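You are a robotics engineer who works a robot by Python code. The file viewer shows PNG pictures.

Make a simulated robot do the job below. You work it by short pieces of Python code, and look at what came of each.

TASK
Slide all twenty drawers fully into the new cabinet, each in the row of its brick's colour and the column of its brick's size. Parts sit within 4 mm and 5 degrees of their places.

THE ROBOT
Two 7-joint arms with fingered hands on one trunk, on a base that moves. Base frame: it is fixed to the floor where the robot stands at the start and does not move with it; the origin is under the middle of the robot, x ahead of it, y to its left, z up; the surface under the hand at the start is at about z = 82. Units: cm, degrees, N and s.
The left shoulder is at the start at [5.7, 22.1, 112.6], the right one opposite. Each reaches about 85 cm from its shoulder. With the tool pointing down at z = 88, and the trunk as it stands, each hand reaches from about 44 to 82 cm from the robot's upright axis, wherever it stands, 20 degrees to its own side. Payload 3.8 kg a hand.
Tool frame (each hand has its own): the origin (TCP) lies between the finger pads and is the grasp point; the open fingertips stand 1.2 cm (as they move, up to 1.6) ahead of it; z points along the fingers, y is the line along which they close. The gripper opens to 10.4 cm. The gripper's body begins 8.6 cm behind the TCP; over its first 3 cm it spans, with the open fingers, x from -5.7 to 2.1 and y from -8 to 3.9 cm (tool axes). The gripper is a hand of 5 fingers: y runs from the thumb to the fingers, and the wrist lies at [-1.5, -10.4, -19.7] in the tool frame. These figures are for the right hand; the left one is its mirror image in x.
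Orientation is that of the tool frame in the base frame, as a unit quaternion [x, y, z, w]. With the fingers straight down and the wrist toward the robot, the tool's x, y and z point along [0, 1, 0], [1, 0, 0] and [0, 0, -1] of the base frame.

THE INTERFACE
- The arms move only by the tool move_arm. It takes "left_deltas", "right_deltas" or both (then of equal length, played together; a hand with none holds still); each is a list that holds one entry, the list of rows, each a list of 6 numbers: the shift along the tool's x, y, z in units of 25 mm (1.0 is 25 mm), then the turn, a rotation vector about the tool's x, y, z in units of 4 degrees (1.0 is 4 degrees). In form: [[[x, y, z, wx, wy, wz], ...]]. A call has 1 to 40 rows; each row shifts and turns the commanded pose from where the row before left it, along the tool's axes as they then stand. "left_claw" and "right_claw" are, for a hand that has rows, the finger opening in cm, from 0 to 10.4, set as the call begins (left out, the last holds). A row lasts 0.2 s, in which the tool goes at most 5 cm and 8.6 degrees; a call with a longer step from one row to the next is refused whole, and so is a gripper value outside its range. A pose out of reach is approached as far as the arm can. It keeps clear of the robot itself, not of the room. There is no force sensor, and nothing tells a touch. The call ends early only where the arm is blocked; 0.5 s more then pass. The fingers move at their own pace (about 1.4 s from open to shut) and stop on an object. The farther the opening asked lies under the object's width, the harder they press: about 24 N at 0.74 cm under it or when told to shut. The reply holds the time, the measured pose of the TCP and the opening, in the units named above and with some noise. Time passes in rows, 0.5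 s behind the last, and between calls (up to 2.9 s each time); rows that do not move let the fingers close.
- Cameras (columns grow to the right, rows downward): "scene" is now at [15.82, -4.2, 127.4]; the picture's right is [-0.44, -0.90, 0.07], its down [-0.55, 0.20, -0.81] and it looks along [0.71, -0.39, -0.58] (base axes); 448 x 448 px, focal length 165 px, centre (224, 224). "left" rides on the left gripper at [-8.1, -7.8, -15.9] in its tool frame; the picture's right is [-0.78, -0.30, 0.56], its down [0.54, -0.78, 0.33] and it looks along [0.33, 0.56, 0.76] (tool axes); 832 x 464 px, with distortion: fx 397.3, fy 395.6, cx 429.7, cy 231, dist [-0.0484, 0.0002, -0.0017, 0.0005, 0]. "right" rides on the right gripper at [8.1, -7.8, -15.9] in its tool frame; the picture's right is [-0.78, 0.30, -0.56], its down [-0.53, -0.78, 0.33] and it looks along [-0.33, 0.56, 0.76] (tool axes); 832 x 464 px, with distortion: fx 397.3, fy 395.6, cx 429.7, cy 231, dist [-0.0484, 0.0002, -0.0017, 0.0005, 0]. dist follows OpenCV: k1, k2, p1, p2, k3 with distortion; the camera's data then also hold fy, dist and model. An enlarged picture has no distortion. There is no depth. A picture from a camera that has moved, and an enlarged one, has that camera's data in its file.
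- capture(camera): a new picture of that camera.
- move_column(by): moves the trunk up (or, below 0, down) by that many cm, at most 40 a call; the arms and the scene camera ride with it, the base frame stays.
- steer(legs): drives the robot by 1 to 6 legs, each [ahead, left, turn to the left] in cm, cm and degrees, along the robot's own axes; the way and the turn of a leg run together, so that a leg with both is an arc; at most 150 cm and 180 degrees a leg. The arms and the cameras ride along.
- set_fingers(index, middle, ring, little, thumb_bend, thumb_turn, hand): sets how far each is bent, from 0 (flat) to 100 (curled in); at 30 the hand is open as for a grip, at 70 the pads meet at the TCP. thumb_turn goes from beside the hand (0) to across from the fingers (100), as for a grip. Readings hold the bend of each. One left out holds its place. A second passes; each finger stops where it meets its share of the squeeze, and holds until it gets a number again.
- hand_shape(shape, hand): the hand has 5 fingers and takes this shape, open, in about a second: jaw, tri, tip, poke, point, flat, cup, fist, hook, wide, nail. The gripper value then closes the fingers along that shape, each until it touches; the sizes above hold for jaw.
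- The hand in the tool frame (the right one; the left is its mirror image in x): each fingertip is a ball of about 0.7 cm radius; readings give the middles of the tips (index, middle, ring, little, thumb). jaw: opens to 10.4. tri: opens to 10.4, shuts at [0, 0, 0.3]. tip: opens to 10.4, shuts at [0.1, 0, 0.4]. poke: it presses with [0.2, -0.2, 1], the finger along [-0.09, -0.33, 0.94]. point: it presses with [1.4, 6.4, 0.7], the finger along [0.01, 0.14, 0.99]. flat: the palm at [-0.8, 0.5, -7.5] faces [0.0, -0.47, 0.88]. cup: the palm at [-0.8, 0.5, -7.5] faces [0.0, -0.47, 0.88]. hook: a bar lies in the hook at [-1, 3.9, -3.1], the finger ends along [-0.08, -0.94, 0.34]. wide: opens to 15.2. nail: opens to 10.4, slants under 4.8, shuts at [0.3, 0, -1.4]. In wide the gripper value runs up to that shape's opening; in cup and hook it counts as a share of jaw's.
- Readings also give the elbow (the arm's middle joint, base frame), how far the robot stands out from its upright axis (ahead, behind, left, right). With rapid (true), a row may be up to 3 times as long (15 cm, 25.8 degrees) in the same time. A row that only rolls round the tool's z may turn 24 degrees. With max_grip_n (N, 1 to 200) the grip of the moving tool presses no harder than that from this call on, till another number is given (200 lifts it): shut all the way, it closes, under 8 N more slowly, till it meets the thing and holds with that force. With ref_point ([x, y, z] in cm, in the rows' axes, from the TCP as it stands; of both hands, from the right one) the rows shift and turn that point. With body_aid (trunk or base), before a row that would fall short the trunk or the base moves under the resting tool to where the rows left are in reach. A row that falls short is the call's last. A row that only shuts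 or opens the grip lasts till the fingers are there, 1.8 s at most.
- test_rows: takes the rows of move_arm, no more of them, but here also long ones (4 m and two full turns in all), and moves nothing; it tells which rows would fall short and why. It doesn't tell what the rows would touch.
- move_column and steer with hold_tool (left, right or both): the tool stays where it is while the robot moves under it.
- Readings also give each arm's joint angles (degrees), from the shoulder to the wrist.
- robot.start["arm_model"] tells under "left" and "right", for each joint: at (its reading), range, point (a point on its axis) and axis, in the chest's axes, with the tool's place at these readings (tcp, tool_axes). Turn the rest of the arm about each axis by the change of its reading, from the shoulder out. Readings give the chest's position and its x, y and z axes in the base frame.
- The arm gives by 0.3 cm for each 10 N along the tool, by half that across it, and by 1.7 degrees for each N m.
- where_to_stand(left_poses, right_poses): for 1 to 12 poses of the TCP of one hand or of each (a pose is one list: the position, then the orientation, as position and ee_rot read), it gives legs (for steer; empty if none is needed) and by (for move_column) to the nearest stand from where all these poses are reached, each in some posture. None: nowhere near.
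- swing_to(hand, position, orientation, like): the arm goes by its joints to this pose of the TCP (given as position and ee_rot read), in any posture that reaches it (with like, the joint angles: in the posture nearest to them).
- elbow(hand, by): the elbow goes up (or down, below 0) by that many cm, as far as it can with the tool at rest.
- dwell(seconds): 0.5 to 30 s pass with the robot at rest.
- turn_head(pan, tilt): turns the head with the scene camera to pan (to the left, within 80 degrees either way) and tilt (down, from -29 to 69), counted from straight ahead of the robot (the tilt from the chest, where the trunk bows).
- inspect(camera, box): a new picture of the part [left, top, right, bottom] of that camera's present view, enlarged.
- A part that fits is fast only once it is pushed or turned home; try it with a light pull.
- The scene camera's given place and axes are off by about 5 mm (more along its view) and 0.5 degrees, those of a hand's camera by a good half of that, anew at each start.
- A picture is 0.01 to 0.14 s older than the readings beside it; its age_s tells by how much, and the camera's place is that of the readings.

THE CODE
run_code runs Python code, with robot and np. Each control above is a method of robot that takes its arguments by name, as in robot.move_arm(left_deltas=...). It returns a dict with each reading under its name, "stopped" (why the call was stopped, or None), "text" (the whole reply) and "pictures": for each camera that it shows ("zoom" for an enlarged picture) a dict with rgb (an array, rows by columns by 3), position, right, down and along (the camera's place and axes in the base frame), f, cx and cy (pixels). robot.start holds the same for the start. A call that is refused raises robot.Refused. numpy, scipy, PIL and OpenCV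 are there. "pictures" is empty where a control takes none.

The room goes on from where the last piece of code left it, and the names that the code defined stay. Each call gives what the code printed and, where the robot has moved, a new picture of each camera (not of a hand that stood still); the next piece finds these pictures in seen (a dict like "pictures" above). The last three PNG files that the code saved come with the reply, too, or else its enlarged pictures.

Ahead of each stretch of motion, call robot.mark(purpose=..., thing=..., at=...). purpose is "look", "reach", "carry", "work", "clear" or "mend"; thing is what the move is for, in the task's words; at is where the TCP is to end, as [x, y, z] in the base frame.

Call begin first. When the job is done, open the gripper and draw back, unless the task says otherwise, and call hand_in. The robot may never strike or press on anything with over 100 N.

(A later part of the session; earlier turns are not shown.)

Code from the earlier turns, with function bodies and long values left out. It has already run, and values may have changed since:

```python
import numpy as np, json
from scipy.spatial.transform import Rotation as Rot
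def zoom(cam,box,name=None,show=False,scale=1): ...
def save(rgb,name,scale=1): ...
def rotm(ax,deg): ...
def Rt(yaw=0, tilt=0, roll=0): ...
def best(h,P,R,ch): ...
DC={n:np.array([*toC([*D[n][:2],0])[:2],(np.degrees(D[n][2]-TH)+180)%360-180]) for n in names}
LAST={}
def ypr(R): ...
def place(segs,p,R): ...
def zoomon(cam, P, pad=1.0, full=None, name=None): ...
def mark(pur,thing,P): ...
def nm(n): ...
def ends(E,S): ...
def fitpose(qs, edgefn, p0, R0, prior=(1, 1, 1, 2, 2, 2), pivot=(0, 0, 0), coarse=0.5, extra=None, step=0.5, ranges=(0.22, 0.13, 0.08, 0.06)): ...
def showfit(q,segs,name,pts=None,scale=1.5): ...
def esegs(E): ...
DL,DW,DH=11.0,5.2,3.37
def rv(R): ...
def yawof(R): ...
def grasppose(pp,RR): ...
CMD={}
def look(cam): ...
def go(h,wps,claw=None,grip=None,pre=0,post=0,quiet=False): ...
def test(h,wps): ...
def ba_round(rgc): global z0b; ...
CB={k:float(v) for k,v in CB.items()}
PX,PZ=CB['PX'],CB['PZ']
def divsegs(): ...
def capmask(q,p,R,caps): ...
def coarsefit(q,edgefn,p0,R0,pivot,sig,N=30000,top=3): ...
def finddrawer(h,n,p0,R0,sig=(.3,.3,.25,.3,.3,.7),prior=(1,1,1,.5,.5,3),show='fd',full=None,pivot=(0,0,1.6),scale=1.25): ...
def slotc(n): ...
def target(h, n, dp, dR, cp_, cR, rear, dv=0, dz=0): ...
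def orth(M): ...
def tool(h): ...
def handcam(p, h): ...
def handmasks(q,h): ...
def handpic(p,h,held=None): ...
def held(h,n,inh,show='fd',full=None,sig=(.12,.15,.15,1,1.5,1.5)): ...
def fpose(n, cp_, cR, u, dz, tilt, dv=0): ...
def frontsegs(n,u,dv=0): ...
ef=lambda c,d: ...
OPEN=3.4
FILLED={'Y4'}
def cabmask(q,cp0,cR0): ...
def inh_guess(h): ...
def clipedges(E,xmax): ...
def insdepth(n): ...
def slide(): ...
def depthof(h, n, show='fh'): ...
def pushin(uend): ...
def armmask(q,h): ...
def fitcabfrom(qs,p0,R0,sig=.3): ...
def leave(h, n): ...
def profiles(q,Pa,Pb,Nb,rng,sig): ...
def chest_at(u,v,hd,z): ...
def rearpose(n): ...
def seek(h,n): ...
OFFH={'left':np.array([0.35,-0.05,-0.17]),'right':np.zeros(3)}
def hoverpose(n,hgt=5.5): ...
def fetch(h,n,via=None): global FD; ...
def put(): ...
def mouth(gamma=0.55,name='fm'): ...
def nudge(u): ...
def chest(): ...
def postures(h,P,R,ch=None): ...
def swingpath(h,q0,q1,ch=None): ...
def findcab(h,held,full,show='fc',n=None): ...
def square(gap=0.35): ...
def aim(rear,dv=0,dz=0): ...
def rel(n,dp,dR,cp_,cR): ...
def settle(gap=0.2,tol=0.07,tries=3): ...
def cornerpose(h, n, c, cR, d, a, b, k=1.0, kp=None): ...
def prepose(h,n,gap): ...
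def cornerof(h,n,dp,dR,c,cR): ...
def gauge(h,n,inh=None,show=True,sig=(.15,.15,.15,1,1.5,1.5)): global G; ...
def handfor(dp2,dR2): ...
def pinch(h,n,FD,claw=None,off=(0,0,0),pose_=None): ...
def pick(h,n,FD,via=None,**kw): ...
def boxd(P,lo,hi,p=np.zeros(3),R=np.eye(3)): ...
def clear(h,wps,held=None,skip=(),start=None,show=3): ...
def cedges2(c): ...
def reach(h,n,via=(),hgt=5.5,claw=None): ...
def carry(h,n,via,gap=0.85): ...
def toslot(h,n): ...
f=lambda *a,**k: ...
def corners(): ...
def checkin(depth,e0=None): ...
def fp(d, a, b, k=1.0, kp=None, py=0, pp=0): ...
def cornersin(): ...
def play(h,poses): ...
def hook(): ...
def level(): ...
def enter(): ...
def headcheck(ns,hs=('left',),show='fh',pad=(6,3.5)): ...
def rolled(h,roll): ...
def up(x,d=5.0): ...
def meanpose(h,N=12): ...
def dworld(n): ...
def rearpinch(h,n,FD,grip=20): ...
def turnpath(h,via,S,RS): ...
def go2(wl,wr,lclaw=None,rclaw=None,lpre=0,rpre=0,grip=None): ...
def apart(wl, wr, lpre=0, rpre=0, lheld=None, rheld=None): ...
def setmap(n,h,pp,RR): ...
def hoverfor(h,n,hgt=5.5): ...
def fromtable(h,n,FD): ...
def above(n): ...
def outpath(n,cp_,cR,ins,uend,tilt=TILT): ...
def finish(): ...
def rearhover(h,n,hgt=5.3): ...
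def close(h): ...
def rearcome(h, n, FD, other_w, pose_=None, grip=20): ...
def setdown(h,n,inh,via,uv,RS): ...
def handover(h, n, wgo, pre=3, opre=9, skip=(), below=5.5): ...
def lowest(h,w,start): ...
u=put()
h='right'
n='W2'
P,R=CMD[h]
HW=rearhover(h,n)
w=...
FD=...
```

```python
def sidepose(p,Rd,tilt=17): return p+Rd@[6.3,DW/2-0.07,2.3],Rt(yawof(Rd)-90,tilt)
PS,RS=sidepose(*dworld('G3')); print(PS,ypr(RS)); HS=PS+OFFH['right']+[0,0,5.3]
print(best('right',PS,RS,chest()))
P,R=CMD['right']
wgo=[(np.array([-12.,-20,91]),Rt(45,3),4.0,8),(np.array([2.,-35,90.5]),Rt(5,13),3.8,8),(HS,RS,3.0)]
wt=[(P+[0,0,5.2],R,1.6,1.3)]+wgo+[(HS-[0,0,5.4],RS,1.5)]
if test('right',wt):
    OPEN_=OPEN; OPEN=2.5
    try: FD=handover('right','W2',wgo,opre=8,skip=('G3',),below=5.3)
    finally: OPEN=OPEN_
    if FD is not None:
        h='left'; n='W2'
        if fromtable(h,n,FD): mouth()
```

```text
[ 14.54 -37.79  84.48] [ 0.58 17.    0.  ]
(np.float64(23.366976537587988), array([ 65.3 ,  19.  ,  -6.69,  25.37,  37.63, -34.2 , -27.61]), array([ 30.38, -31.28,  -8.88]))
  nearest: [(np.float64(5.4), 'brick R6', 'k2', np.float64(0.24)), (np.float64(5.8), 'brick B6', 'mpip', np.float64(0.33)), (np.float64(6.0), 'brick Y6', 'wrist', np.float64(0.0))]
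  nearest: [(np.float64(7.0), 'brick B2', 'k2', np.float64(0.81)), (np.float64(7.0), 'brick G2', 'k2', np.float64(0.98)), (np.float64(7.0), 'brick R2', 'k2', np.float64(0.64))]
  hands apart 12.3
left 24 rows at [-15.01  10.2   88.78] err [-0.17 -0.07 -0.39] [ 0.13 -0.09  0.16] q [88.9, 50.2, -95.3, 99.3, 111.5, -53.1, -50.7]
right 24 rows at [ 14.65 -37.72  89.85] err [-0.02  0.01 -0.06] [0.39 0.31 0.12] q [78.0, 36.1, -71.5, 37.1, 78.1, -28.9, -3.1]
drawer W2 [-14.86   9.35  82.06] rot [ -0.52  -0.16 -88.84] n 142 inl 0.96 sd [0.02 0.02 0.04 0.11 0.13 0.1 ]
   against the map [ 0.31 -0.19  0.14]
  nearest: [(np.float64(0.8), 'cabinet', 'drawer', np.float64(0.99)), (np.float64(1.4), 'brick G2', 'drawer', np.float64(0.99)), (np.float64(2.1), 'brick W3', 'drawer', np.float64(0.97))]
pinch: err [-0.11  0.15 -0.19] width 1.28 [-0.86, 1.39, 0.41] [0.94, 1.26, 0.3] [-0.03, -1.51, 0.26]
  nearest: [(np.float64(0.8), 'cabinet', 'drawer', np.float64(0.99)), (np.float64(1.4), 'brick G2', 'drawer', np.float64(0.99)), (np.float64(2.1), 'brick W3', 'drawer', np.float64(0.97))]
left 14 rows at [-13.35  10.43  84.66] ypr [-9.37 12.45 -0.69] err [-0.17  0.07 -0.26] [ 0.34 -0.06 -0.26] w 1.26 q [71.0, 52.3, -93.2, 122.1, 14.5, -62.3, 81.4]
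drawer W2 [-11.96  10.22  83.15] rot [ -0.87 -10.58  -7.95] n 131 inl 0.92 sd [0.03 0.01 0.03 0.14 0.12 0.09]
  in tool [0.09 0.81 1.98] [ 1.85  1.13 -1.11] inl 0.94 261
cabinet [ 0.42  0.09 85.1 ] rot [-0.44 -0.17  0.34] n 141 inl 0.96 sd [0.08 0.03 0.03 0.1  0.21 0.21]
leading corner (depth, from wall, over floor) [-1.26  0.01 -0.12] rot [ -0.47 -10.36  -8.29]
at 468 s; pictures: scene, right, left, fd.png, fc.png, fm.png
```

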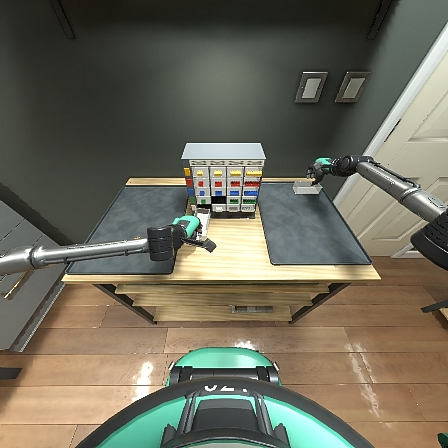

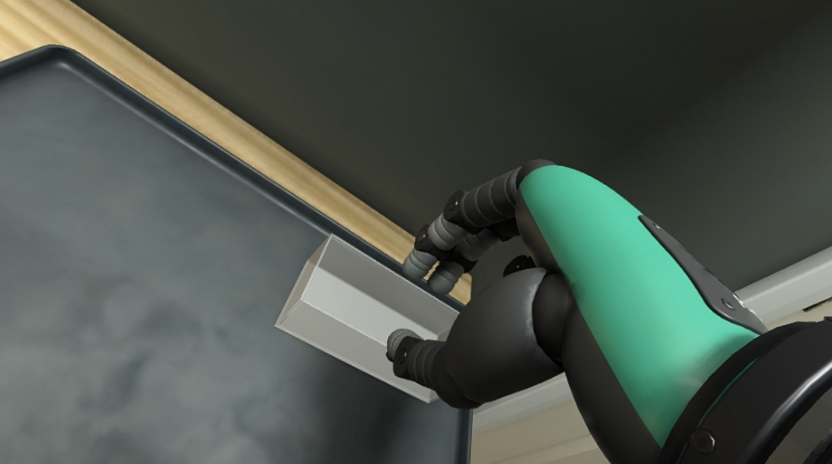

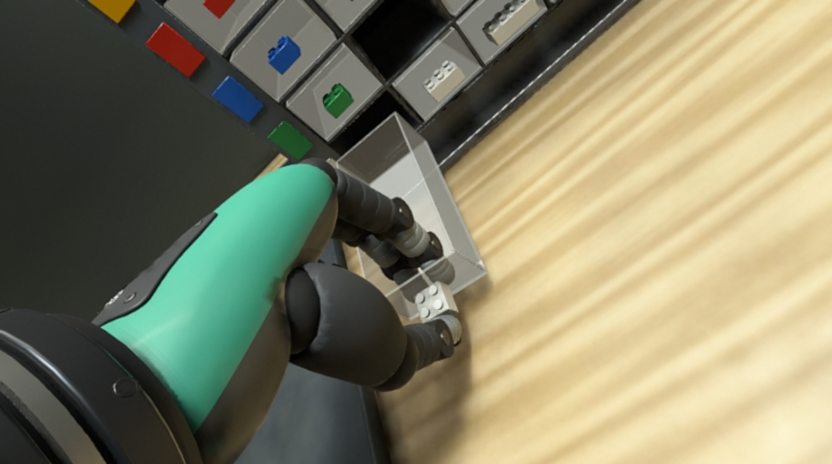

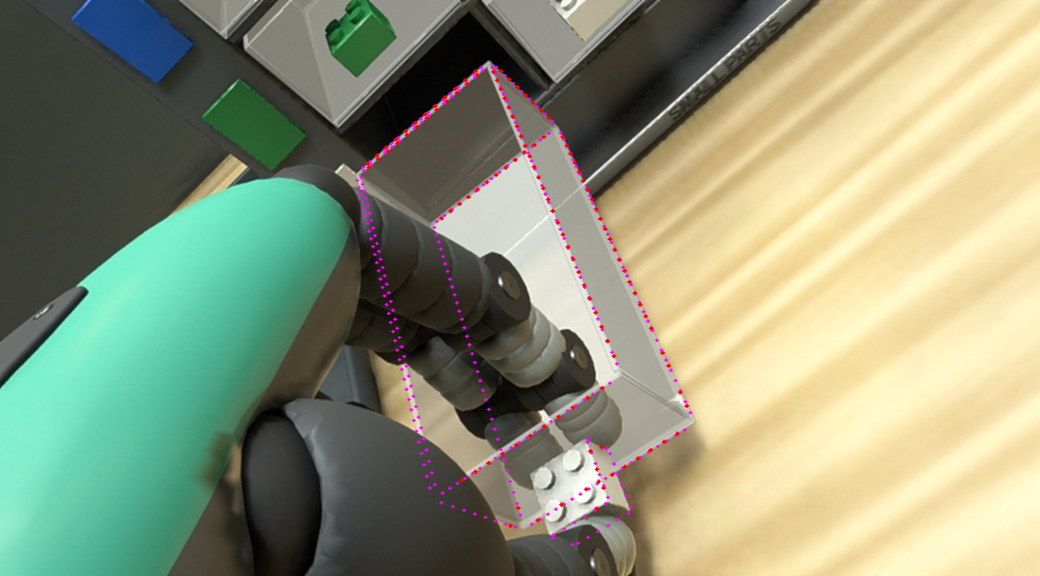

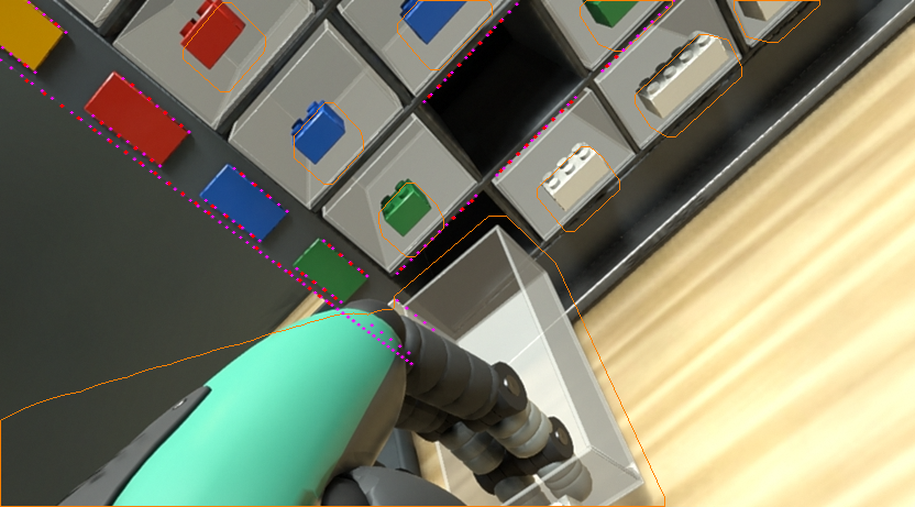

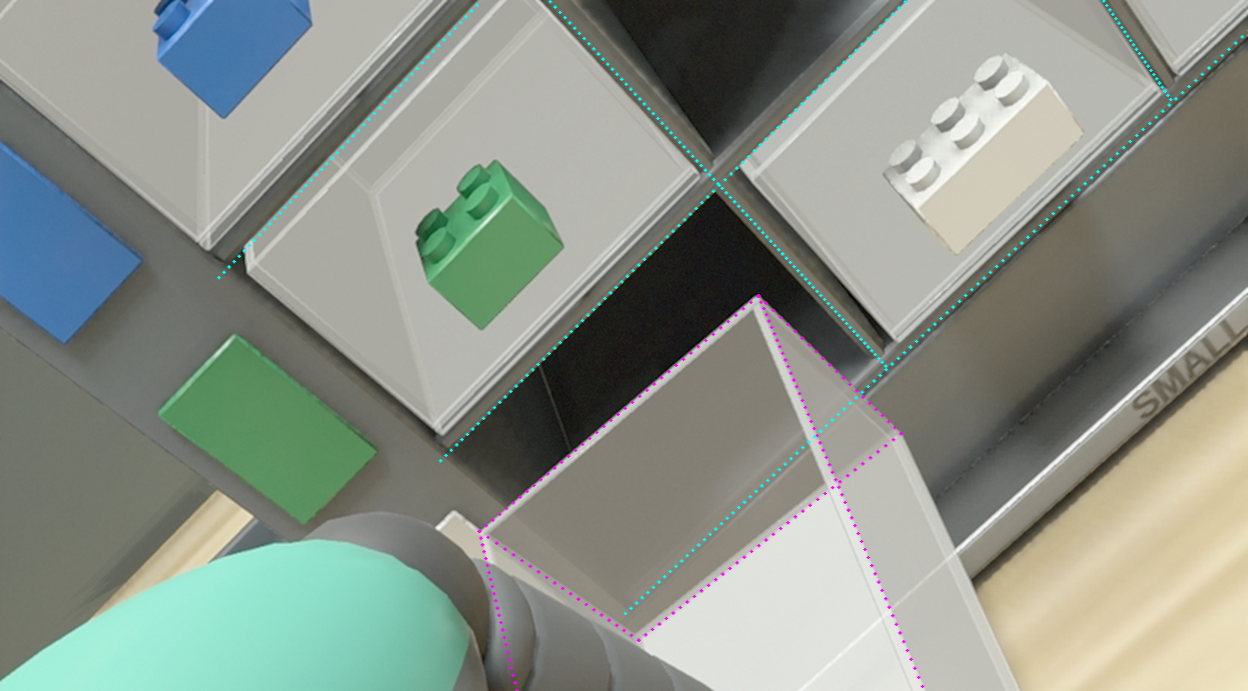

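```python
def cedges3(c):
    E=cedges2(c); A=np.array
    for f in FILLED:
        o=slotc(f)+[0.04,0,-1.8]; w=int(f[1])*0.4-0.005; z0,z1,bd=1.09,2.05,1.59
        E.append((o+[-bd,w-.1,z0],o+[-bd,-w+.1,z0],None,'brick'))
        s=1 if c[1]>o[1] else -1
        E.append((o+[-bd,-s*w,z0+.1],o+[-bd,-s*w,z1-.1],None,'brickv'))
        if abs(c[1]-o[1])>w+2: E.append((o+[-bd+.1,s*w,z0],o+[-.1,s*w,z0],None,'bricks')); E.append((o+[-0.02,s*w,z0+.1],o+[-0.02,s*w,z1-.1],None,'brickv'))
    return E
def findcab3(h,held,full,n,p0,R0,show='fc'):
    qs=[handpic(zoomon(h,p0+slotc(n)+np.array([[0,v,z] for v in (-a,a) for z in (-3,b)]),1.0,full),h,held) for a,b in ((14,14),(7,7))]
    for q in qs: q['f32']=(90*np.log(np.minimum(q['rgb'].astype(np.float32),140)+0.25*np.maximum(q['rgb'].astype(np.float32)-140,0)+25)).astype(np.float32)
    pp,RR,inf=fitpose(qs,lambda c,d:cedges3(c),p0,R0,prior=(1,1,1,.25,.25,.25),coarse=0,pivot=slotc(n),ranges=(0.16,0.12,0.08,0.06),step=0.4)
    print('cabinet+',pp,'rot',rv(RR),'n',inf['n'],'inl',round(inf['inl'],2),'sd',inf['sd'],inf['kinds'])
    if show: showfit(qs[0],[place(esegs(cedges3(RR.T@(qs[0]['position']-pp))),pp,RR)],show,inf['pts'][0],1.1)
    return pp,RR,inf
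h='left'; n='W2'; full,_=look(h)
r1=findcab3(h,(G['dp'],G['dR']),full,n,G['c'],G['cR'],show='fa')
cam=handcam(full,h)['position']; ray=G['c']+slotc(n)-cam; ray/=ray[0]; print(ray)
r2=findcab3(h,(G['dp'],G['dR']),full,n,G['c']-0.25*ray,G['cR'],show='fb')
```

```text
cabinet+ [ 0.28  0.03 85.15] rot [-0.53 -0.09  0.35] n 261 inl 0.83 sd [0.03 0.01 0.01 0.07 0.18 0.16] {np.str_('sideL'): (56, 1.11), np.str_('shelf'): (41, 0.52), np.str_('bricks'): (12, 0.66), np.str_('shelf2'): (31, 0.26), np.str_('brickv'): (27, 2.91), np.str_('brick'): (24, 0.41), np.str_('colv'): (70, 0.43)}
[ 1.    0.17 -0.46]
cabinet+ [ 0.29  0.03 85.15] rot [-0.52 -0.06  0.42] n 265 inl 0.8 sd [0.03 0.01 0.01 0.07 0.18 0.16] {np.str_('sideL'): (59, 1.19), np.str_('shelf'): (41, 0.47), np.str_('bricks'): (12, 0.65), np.str_('shelf2'): (32, 0.21), np.str_('brickv'): (27, 2.99), np.str_('brick'): (24, 0.55), np.str_('colv'): (70, 0.39)}
at 468 s; pictures: fa.png, fb.png
```

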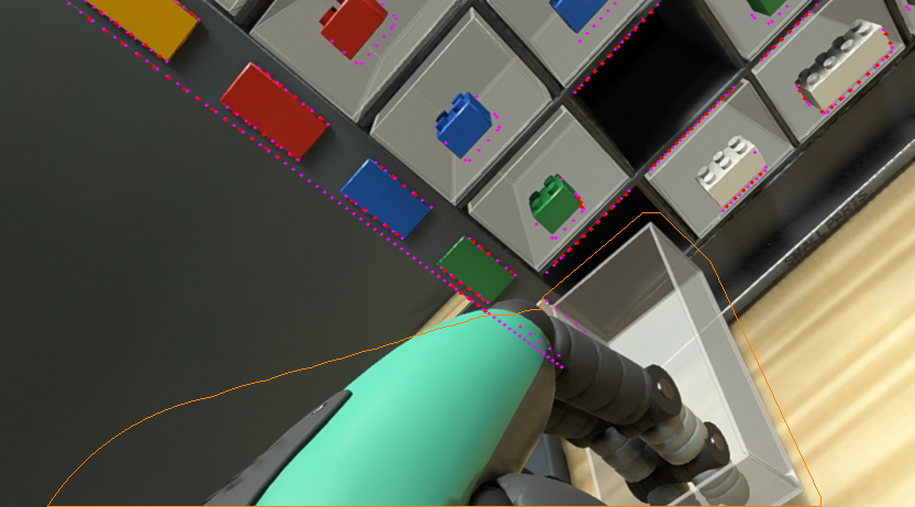

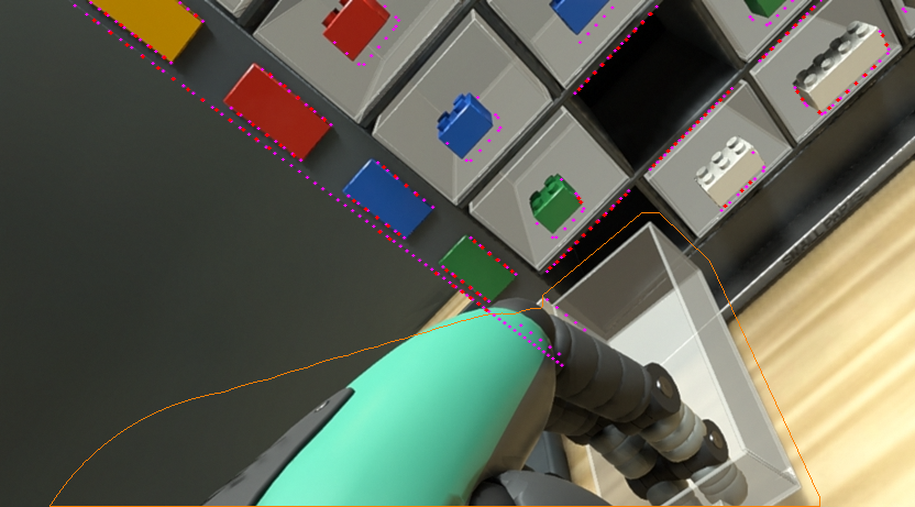

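```python
def cedges3(c):
    A=np.array; E=[e for e in cedges2(c) if not (e[3].startswith('shelf') and (c[2]-e[0][2])<0.45*abs(c[0])) and e[3]!='sideL']
    for j in range(5):
        zc=(j+0.5)*PZ; E.append((A([CB['ul'],12.0,zc-CB['ch']]),A([CB['ul'],13.2,zc-CB['ch']]),None,'colh'))
        if c[2]<zc: E.append((A([CB['ul'],12.0,zc+CB['ch']]),A([CB['ul'],13.2,zc+CB['ch']]),None,'colt'))
    for f in FILLED:
        o=slotc(f)+[0.04,0,-1.8]; w=int(f[1])*0.4-0.005; z0,z1,bd=1.09,2.05,1.59
        if c[2]>o[2]+z0: E.append((o+[-bd,w-.1,z0],o+[-bd,-w+.1,z0],None,'brick'))
        s=1 if c[1]>o[1] else -1
        E.append((o+[-bd,-s*w,z0+.1],o+[-bd,-s*w,z1-.1],None,'brickv'))
    return E
def findcab3(h,held,full,n,p0,R0,show='fc'):
    qs=[handpic(zoomon(h,p0+slotc(n)+np.array([[0,v,z] for v in (-a,a) for z in (-3,b)]),1.0,full),h,held) for a,b in ((14,14),(7,7))]
    for q in qs: q['f32']=(90*np.log(np.minimum(q['rgb'].astype(np.float32),140)+0.25*np.maximum(q['rgb'].astype(np.float32)-140,0)+25)).astype(np.float32)
    ef=lambda c,d:cedges3(c); p1,R1=coarsefit(qs[0],ef,p0,R0,slotc(n),(.25,.15,.15,.3,.3,.3),N=20000)
    pp,RR,inf=fitpose(qs,ef,p1,R1,prior=(1,1,1,.25,.25,.25),coarse=0,pivot=slotc(n),ranges=(0.2,0.12,0.08,0.06),step=0.3)
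    print('cabinet+',pp,'rot',rv(RR),'n',inf['n'],'inl',round(inf['inl'],2),'sd',inf['sd'],{str(k):v for k,v in inf['kinds'].items()})
    if show: showfit(qs[0],[place(esegs(cedges3(RR.T@(qs[0]['position']-pp))),pp,RR)],show,inf['pts'][0],1.3)
    return pp,RR,inf
r2=findcab3(h,(G['dp'],G['dR']),full,n,G['c']-0.25*ray,G['cR'],show='fb')
z=zoom('left',(150,0,400,150)); save((255*(z['rgb']/255.)**0.7).astype(np.uint8),'fz',1.5)
```

```text
cabinet+ [ 0.19  0.04 85.32] rot [-0.59  0.36  0.1 ] n 204 inl 0.74 sd [0.03 0.01 0.01 0.05 0.17 0.16] {'colt': (4, 3.84), 'colh': (28, 1.67), 'brickv': (18, 1.69), 'brick': (65, 0.55), 'colv': (89, 0.25)}
at 468 s; pictures: fb.png, fz.png
```

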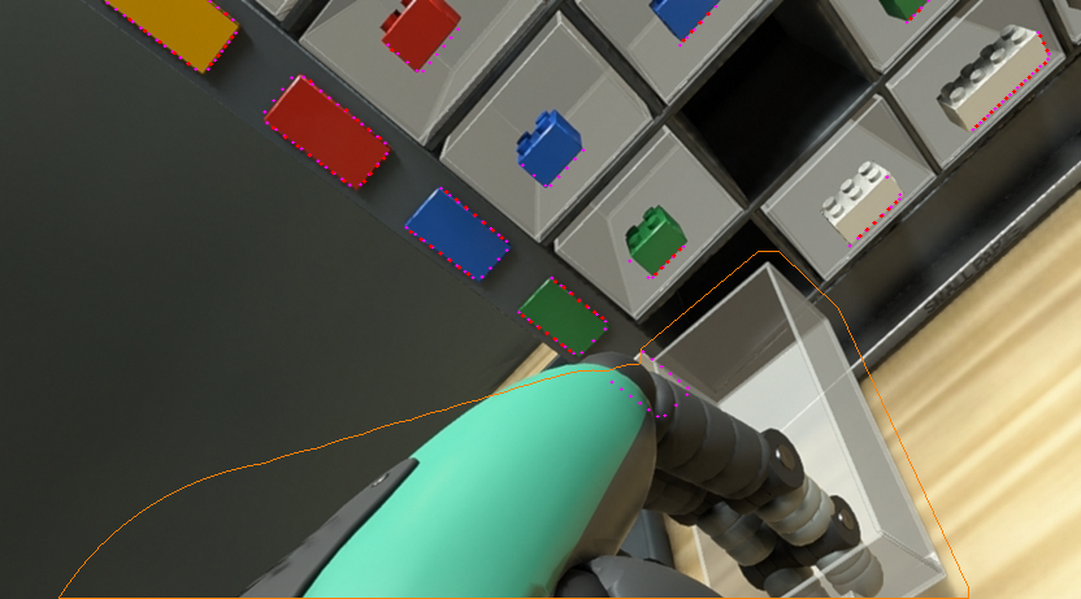

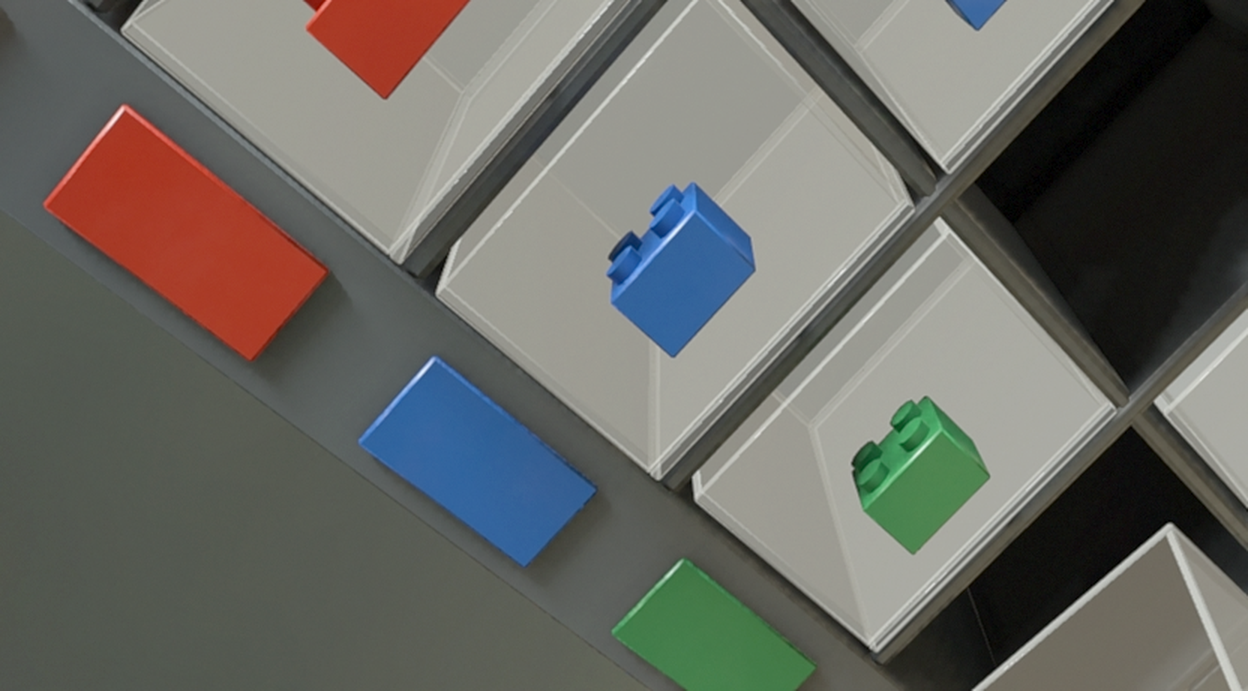

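```python
findcab_old=findcab; C3=[np.array([0.21,0.05,85.27]),Rot.from_rotvec(np.radians([-0.5,0.1,0.25])).as_matrix()]
def findcab(h,held,full,show='fc',n=None):
    p,R,inf=findcab3(h,held,full,n,*C3,show=show); d=p-C3[0]
    if np.abs(d).max()>0.3: print('   (kept the earlier fit)'); return C3[0],C3[1],inf
    return C3[0]+0.6*d,C3[1],inf
G['c'],G['cR']=C3; G['corner']=cornerof(h,n,G['dp'],G['dR'],*C3); print(G['corner'])
P,R=prepose(h,n,0); mark('carry',nm(n),P+[4,0,1.5])
u=put(); print(u); findcab=findcab_old
z=zoom('left',(380,170,540,330)); save((255*(z['rgb']/255.)**0.7).astype(np.uint8),'fz',1.3)
```

```text
[-1.07 -0.02 -0.28]
drawer W2 [-10.15   8.56  83.58] rot [ -0.67 -10.59  -0.15] n 130 inl 0.92 sd [0.03 0.02 0.03 0.13 0.11 0.1 ]
  in tool [0.07 0.8  1.99] [2.2  0.72 0.18] inl 0.92 256
cabinet+ [-0.52 -0.17 85.47] rot [-0.62  0.48 -0.24] n 197 inl 0.74 sd [0.03 0.02 0.01 0.09 0.16 0.13] {'brickv': (25, 2.17), 'colh': (19, 2.21), 'brick': (64, 0.35), 'colv': (89, 0.16)}
   (kept the earlier fit)
leading corner (depth, from wall, over floor) [0.51 0.15 0.12] rot [ -0.17 -10.67  -0.42]
  corners {(2.6, 0): [0.51, 2.55, -1.56], (2.6, 3.37): [-0.12, 2.56, 1.75], (-2.6, 0): [0.47, -2.65, -1.55], (-2.6, 3.37): [-0.15, -2.64, 1.76]}
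cabinet+ [ 0.2   0.1  85.11] rot [ 0.13 -0.28  0.61] n 296 inl 0.83 sd [0.02 0.02 0.01 0.08 0.12 0.12] {'colh': (20, 0.72), 'shelf': (32, 1.99), 'shelf2': (83, 0.2), 'brickv': (16, 2.07), 'brick': (67, 0.72), 'colv': (78, 0.22)}
entered: reading err [-0.2  -0.01 -0.37] (before None ) inl 0.91
against slot: rear [ 0.98 -0.06  0.05] front [-10.02  -0.07   0.1 ] rot [-0.71  0.21  0.07]
left 4 rows at [-8.    8.49 87.38] ypr [ 0.45  2.14 -1.35] err [-0.2  -0.04 -0.12] [-0.12 -0.04 -0.01] w 1.34 q [75.7, 39.6, -85.3, 106.4, 35.3, -72.1, 75.0]
left 18 rows at [-4.67  8.63 85.26] ypr [ 0.79 46.05 -0.56] err [-0.38  0.03 -0.21] [ 0.12 -0.16  0.14] w 3.37 q [65.0, 37.6, -100.2, 103.5, -31.6, -73.5, 110.0]
cabinet (head) [-0.45  0.12 84.77] [ 0.07 -0.22  0.14] inl 0.97 343
  W2 front at u=0.06 (edge 20.2) 
0.06
at 479 s; pictures: scene, left, fe.png, fh.png, fz.png
```

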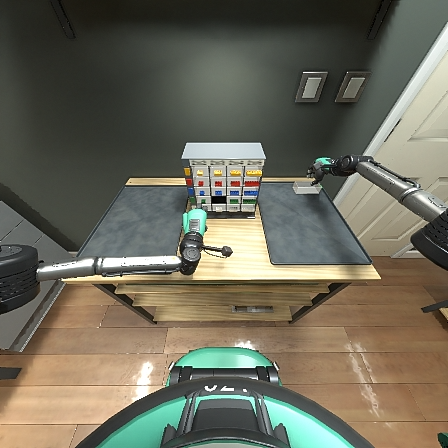

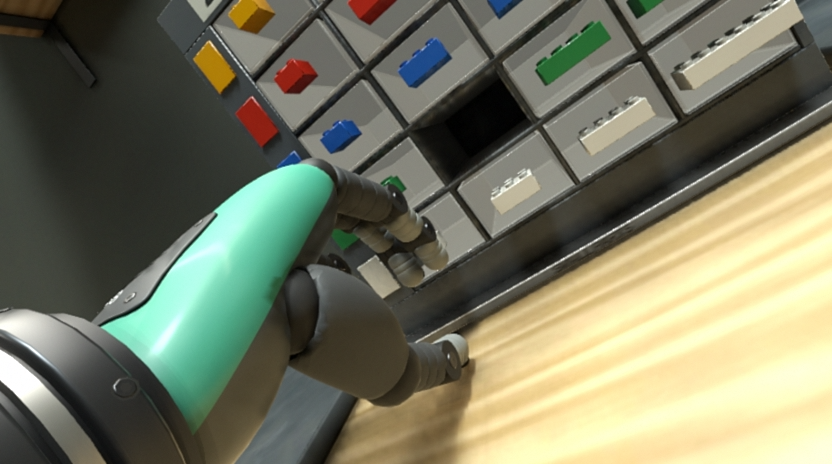

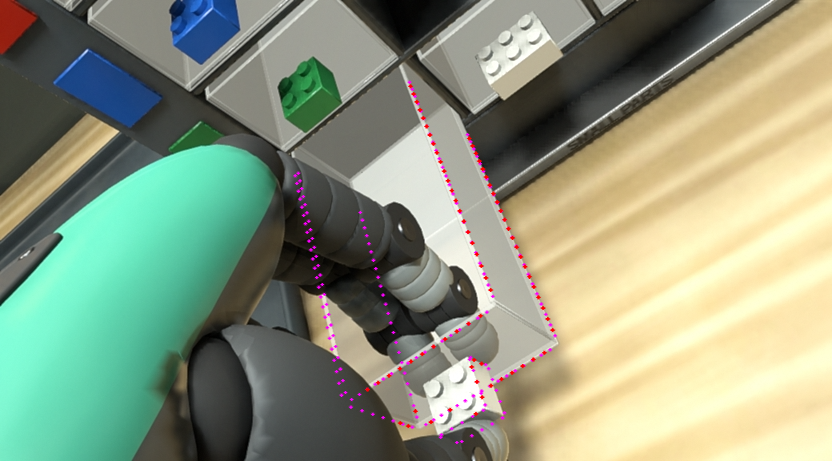

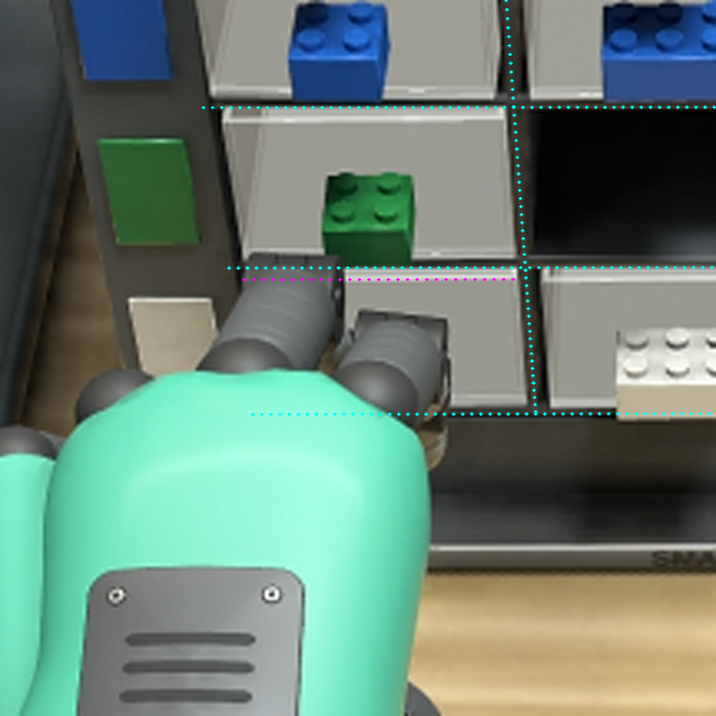

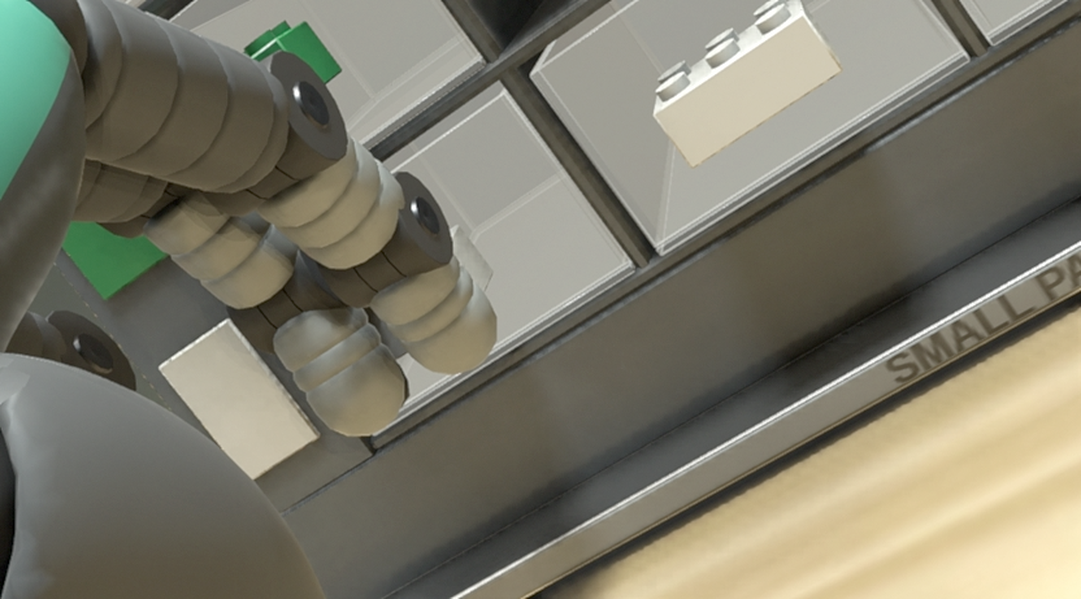

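```python
h='right'; n='G3'; FD=seek(h,n); print(LAST['right_width'])
PS,RS=sidepose(*FD); print(PS,ypr(RS))
inh=(RS.T@(FD[0]-PS),RS.T@rotm([0,0,1],yawof(FD[1])))
S=np.array([-12.,-22,PS[2]+0.02]); RSd=Rt(-35,9)
w=[(PS+[0,0,3.6],RS,1.5,1.2),(PS,RS,1.2,0.01),(PS+[0,0,4.5],RS,1.6,1.3),(S+[0,0,4.0],RSd,3.4,2.0),(S+[0,0,1.6],RSd,1.2,0.1),(S,RSd,0.7)]
print(test(h,w)); clear(h,w[2:],inh,skip=(n,),start=(PS,RS))
p=S+RSd@inh[0]; Rd=RSd@inh[1]; print('front',p,'heading',yawof(Rd),'corners',[(p+Rd@[x,y,0]).round(1).tolist() for x in (-1.6,11) for y in (-2.6,2.6)])
```

```text
drawer G3 [ 17.26 -44.11  82.43] rot [-0.25 -0.24 90.43] n 128 inl 1.0 sd [0.03 0.01 0.03 0.13 0.1  0.12]
   against the map [ 0.13 -0.05  0.25] -0.2
2.67
[ 14.67 -37.83  84.72] [ 0.43 17.    0.  ]
True
  nearest: [(np.float64(7.1), 'brick Y6', 'cam', np.float64(0.55)), (np.float64(7.6), 'wall', 'drawer', np.float64(0.0)), (np.float64(7.7), 'cabinet', 'cam', np.float64(0.5))]
front [-13.81 -28.42  82.12] heading 55.0 corners [[-12.6, -31.2, 81.8], [-16.8, -28.3, 82.5], [-5.4, -20.9, 81.8], [-9.6, -17.9, 82.5]]
at 479 s; pictures: scene, fs.png
```

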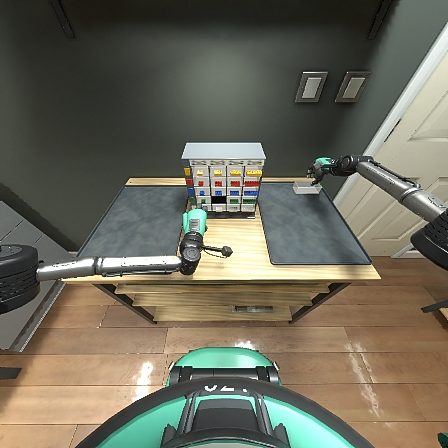

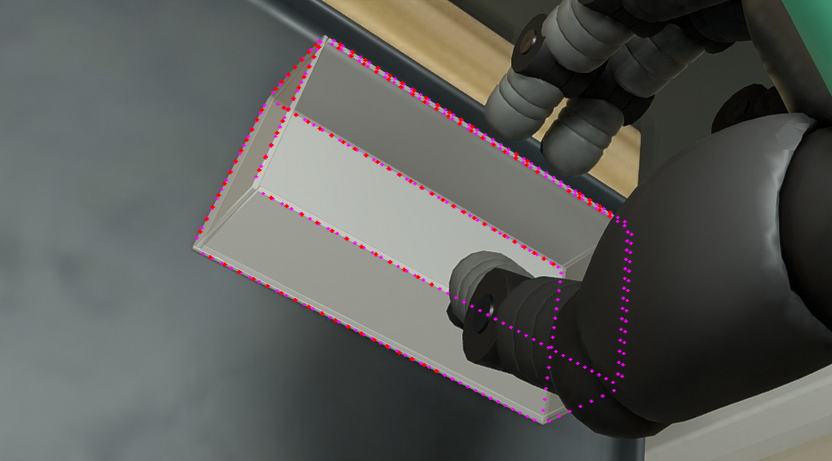

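```python
P,R=CMD['left']
wl=[(P+[-3.0,0,0.2],R,1.8,1.5),(np.array([-13.,15,90]),Rt(0,26),3.6,6),(np.array([-14.,33,97]),Rt(0,8),3.6)]
if clear('left',wl)>0.3:
    inh=rearcome(h,n,FD,wl,pose_=(PS,RS),grip=14)
    if inh:
        p,R=tool(h); r=finddrawer(h,n,p+R@inh[0],R@inh[1],sig=(.2,.2,.2,1.5,4,3),prior=(1,1,1,3,8,4),pivot=(6.3,2.5,2.0))
```

```text
nearest: [(np.float64(0.4), 'brick G2', 'mdip', np.float64(0.0)), (np.float64(0.4), 'brick W2', 'itip', np.float64(0.0)), (np.float64(1.6), 'cabinet', 'mdip', np.float64(0.0))]
left 12 rows at [-14.34  32.97  96.9 ] err [-0.34 -0.03 -0.1 ] [ 0.44 -0.24  0.01] q [85.8, 91.0, -84.9, 128.7, 53.1, -52.6, 50.7]
right 12 rows at [ 14.73 -37.83  84.54] err [ 0.06  0.   -0.18] [0.09 0.08 0.3 ] q [74.6, 27.8, -67.1, 22.0, 88.6, -24.2, -20.6]
pinch width 0.0 [0.87, 0.42, 0.45] [-0.92, 0.56, 0.38] [0.0, -0.59, 0.34]
drawer G3 [ 17.79 -44.04  82.96] rot [-6.8  -9.02 91.59] n 84 inl 1.0 sd [0.03 0.01 0.03 0.15 0.12 0.17]
at 484 s; pictures: scene, right, left, fd.png
```

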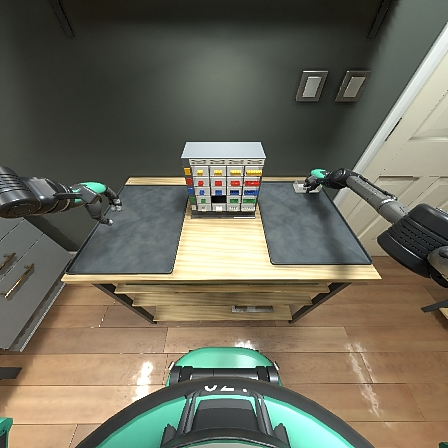

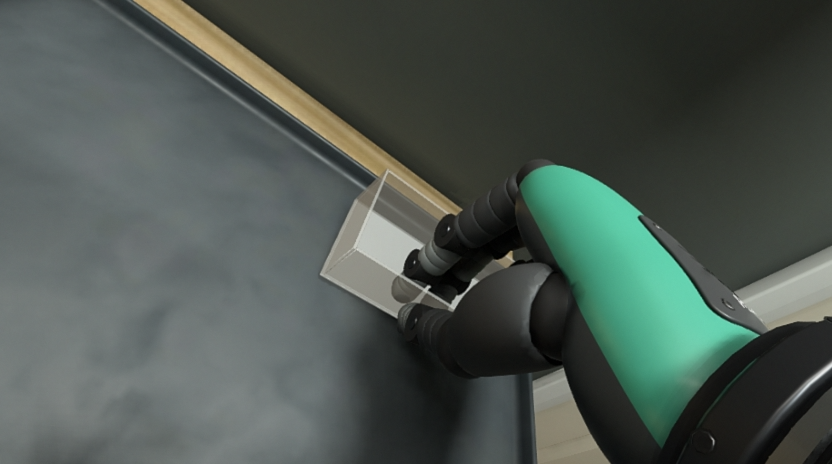

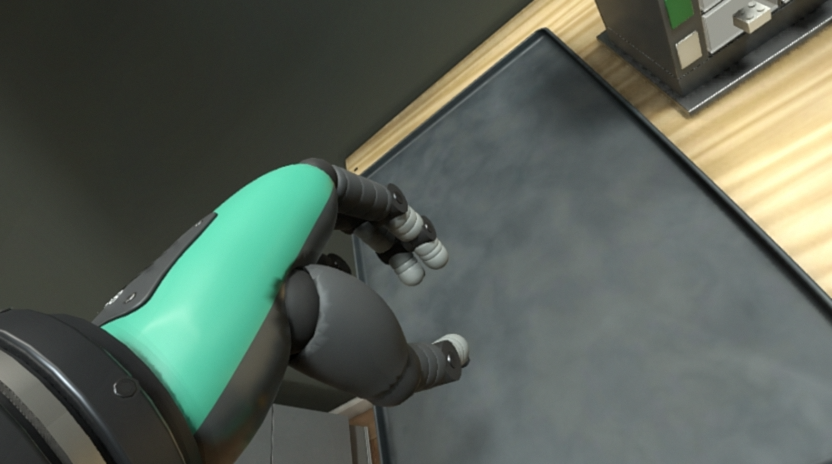

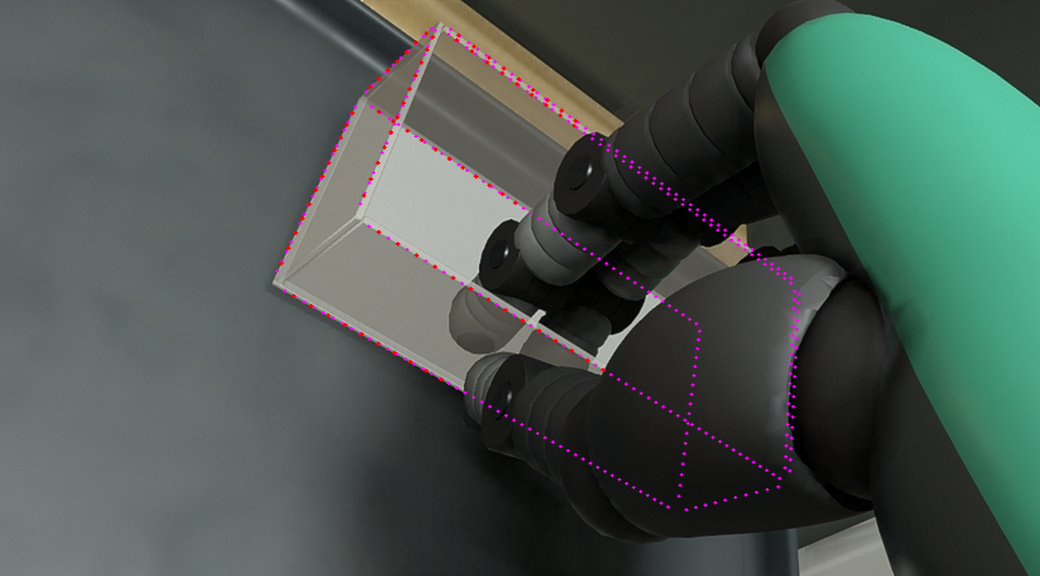

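```python
p,R=tool(h); inh=(R.T@(r[0]-p),R.T@r[1]); RSd=Rt(-35,7.5)
zb=min((RSd@(inh[0]+inh[1]@[x,y,0]))[2] for x in (0,11) for y in (-2.6,2.6)); print(zb,[(RSd@(inh[0]+inh[1]@[x,y,0]))[2].round(2) for x in (0,11) for y in (-2.6,2.6)])
S=np.array([-12.,-22,82.38-zb]); print(S)
w=[(p+[0,0,4.2],R,1.6,1.3),(S+[0,0,3.8],RSd,3.4,2.0),(S+[0,0,1.4],RSd,1.2,0.1),(S,RSd,0.7)]
if clear(h,w,inh,skip=(n,))>1 and test(h,w):
    mark('carry',nm(n)+': bring it near so that its front can be gripped',S)
    if go(h,w):
        p,R=tool(h); r=finddrawer(h,n,p+R@inh[0],R@inh[1],sig=(.2,.2,.2,2,2,3),prior=(1,1,1,3,3,4),pivot=(6.3,2.5,2.0)); print(LAST['right_fingertips'])
```

```text
-2.2667809903319416 [np.float64(-2.22), np.float64(-2.27), np.float64(-1.93), np.float64(-1.98)]
[-12.   -22.    84.65]
  nearest: [(np.float64(7.0), 'brick Y6', 'cam', np.float64(0.55)), (np.float64(7.2), 'wall', 'drawer', np.float64(0.0)), (np.float64(7.6), 'cabinet', 'cam', np.float64(0.51))]
right 17 rows at [-12.05 -22.05  84.55] ypr [-34.78   7.5    0.19] err [-0.05 -0.05 -0.1 ] [ 0.15 -0.11  0.25] w 0.0 q [67.0, 54.4, -84.0, 116.5, 22.8, -89.2, 101.4]
drawer G3 [-13.29 -28.68  82.47] rot [-0.09 -0.4  57.46] n 83 inl 1.0 sd [0.02 0.02 0.03 0.15 0.14 0.16]
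[[1.01, 0.44, 0.41], [-1.04, 0.47, 0.43], [-2.54, -0.38, -6.56], [-3.67, -0.62, -7.19], [0.0, -0.67, 0.31]]
at 488 s; pictures: scene, right, fd.png
```

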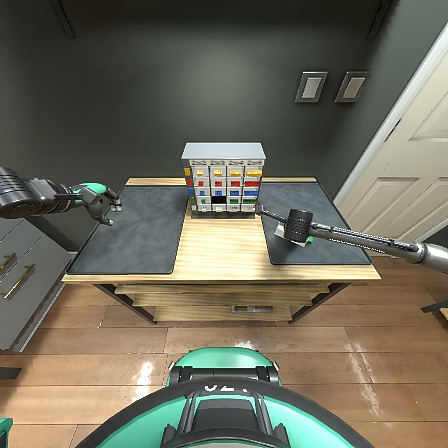

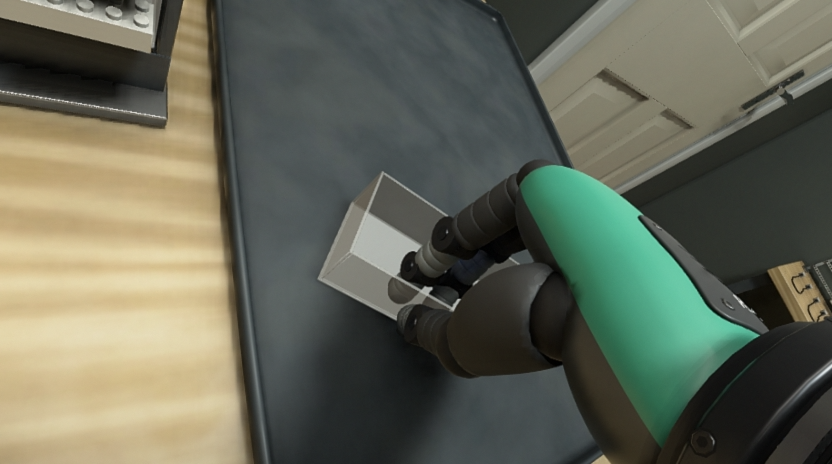

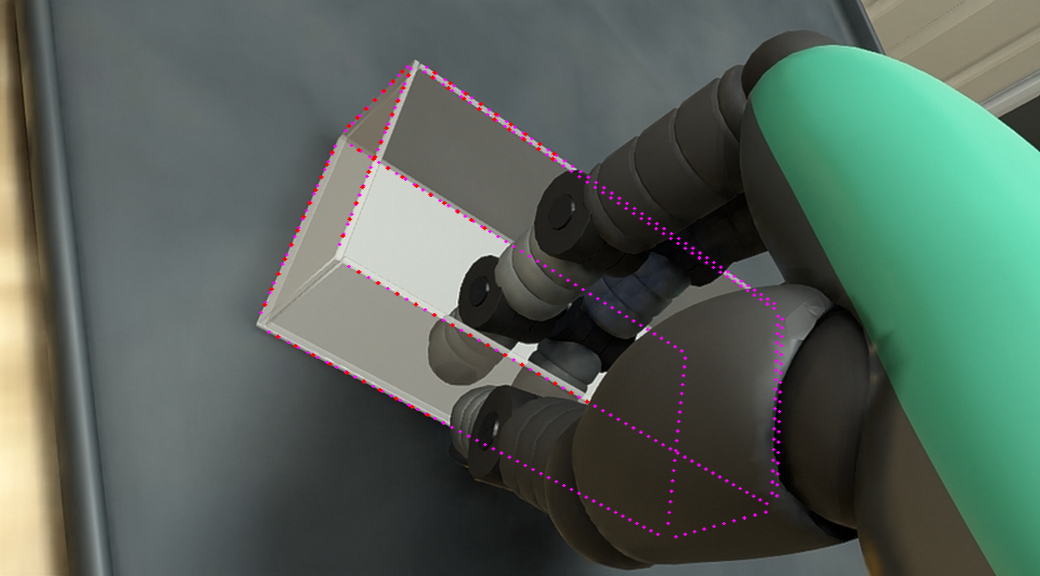

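```python
p=r[0]-OFFH[h]; DC[n]=(p[0],p[1],yawof(r[1])); P,R=CMD[h]; Hn=hoverfor(h,n)
w=[(P+[0,0,4.6],R,1.6,1.3),(*Hn,2.5)]
if clear(h,w+[(Hn[0]-[0,0,5.5],Hn[1],1.5)],skip=(n,))>1 and test(h,w+[(Hn[0]-[0,0,5.5],Hn[1],1.5)]):
    mark('reach',nm(n)+' (by its front)',Hn[0]-[0,0,5.5])
    if go(h,w,claw=OPEN,pre=2):
        p0,R0=dworld(n); r=finddrawer(h,n,p0+OFFH[h],R0,sig=(.45,.45,.22,.3,.3,2),show='fs',scale=1.0); print(r[0]-p0)
        if r[2]['inl']>0.85 and r[2]['n']>90:
            FD=r[:2]; Pg,Rg=grasppose(*FD); cv=[(Pg+[0,0,4.2],Rg,1.8,1.3),(np.array([-17.5,-12,89.5]),Rt(30,6),3.6,8)]
            if pick(h,n,FD,via=cv): mouth()
```

```text
nearest: [(np.float64(11.7), 'brick Y6', 'cam', np.float64(0.03)), (np.float64(11.8), 'brick R6', 'cam', np.float64(0.0)), (np.float64(12.1), 'brick B6', 'k1', np.float64(0.0))]
right 19 rows at [-13.59 -29.31  89.58] ypr [57.75  0.26 -0.  ] err [ 0.12  0.03 -0.15] [ 0.22 -0.14  0.29] w 3.32 q [74.1, 77.0, -78.8, 100.4, 109.2, -51.5, -45.4]
drawer G3 [-13.4  -28.62  82.49] rot [-0.06  0.11 57.62] n 163 inl 0.97 sd [0.02 0.01 0.03 0.11 0.12 0.08]
[0.02 0.12 0.31]
pinch: err [-0.    0.05 -0.23] width 1.26 [0.87, 1.28, 0.41] [-0.91, 1.17, 0.46] [-0.01, -1.53, 0.31]
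  nearest: [(np.float64(0.8), 'cabinet', 'drawer', np.float64(0.99)), (np.float64(1.2), 'brick B3', 'drawer', np.float64(0.99)), (np.float64(1.6), 'brick G4', 'drawer', np.float64(0.96))]
right 14 rows at [-13.21   1.08  89.02] ypr [ 9.64 13.65 -0.23] err [-0.04 -0.06 -0.03] [-0.07 -0.12  0.21] w 1.2 q [67.3, 33.3, -83.3, 117.5, 15.4, -78.2, 76.5]
drawer G3 [-12.31   1.34  87.42] rot [  1.   -11.67   9.37] n 126 inl 0.9 sd [0.05 0.01 0.04 0.14 0.14 0.1 ]
  in tool [0.04 0.49 1.82] [ 1.78  0.16 -0.01] inl 0.92 249
cabinet [-0.19 -0.03 85.05] rot [ 0.39 -0.27 -0.22] n 203 inl 0.83 sd [0.02 0.01 0.01 0.05 0.18 0.15]
leading corner (depth, from wall, over floor) [-1.03  0.45  0.42] rot [  0.65 -11.44   9.64]
at 500 s; pictures: scene, right, fd.png, fc.png, fm.png
```

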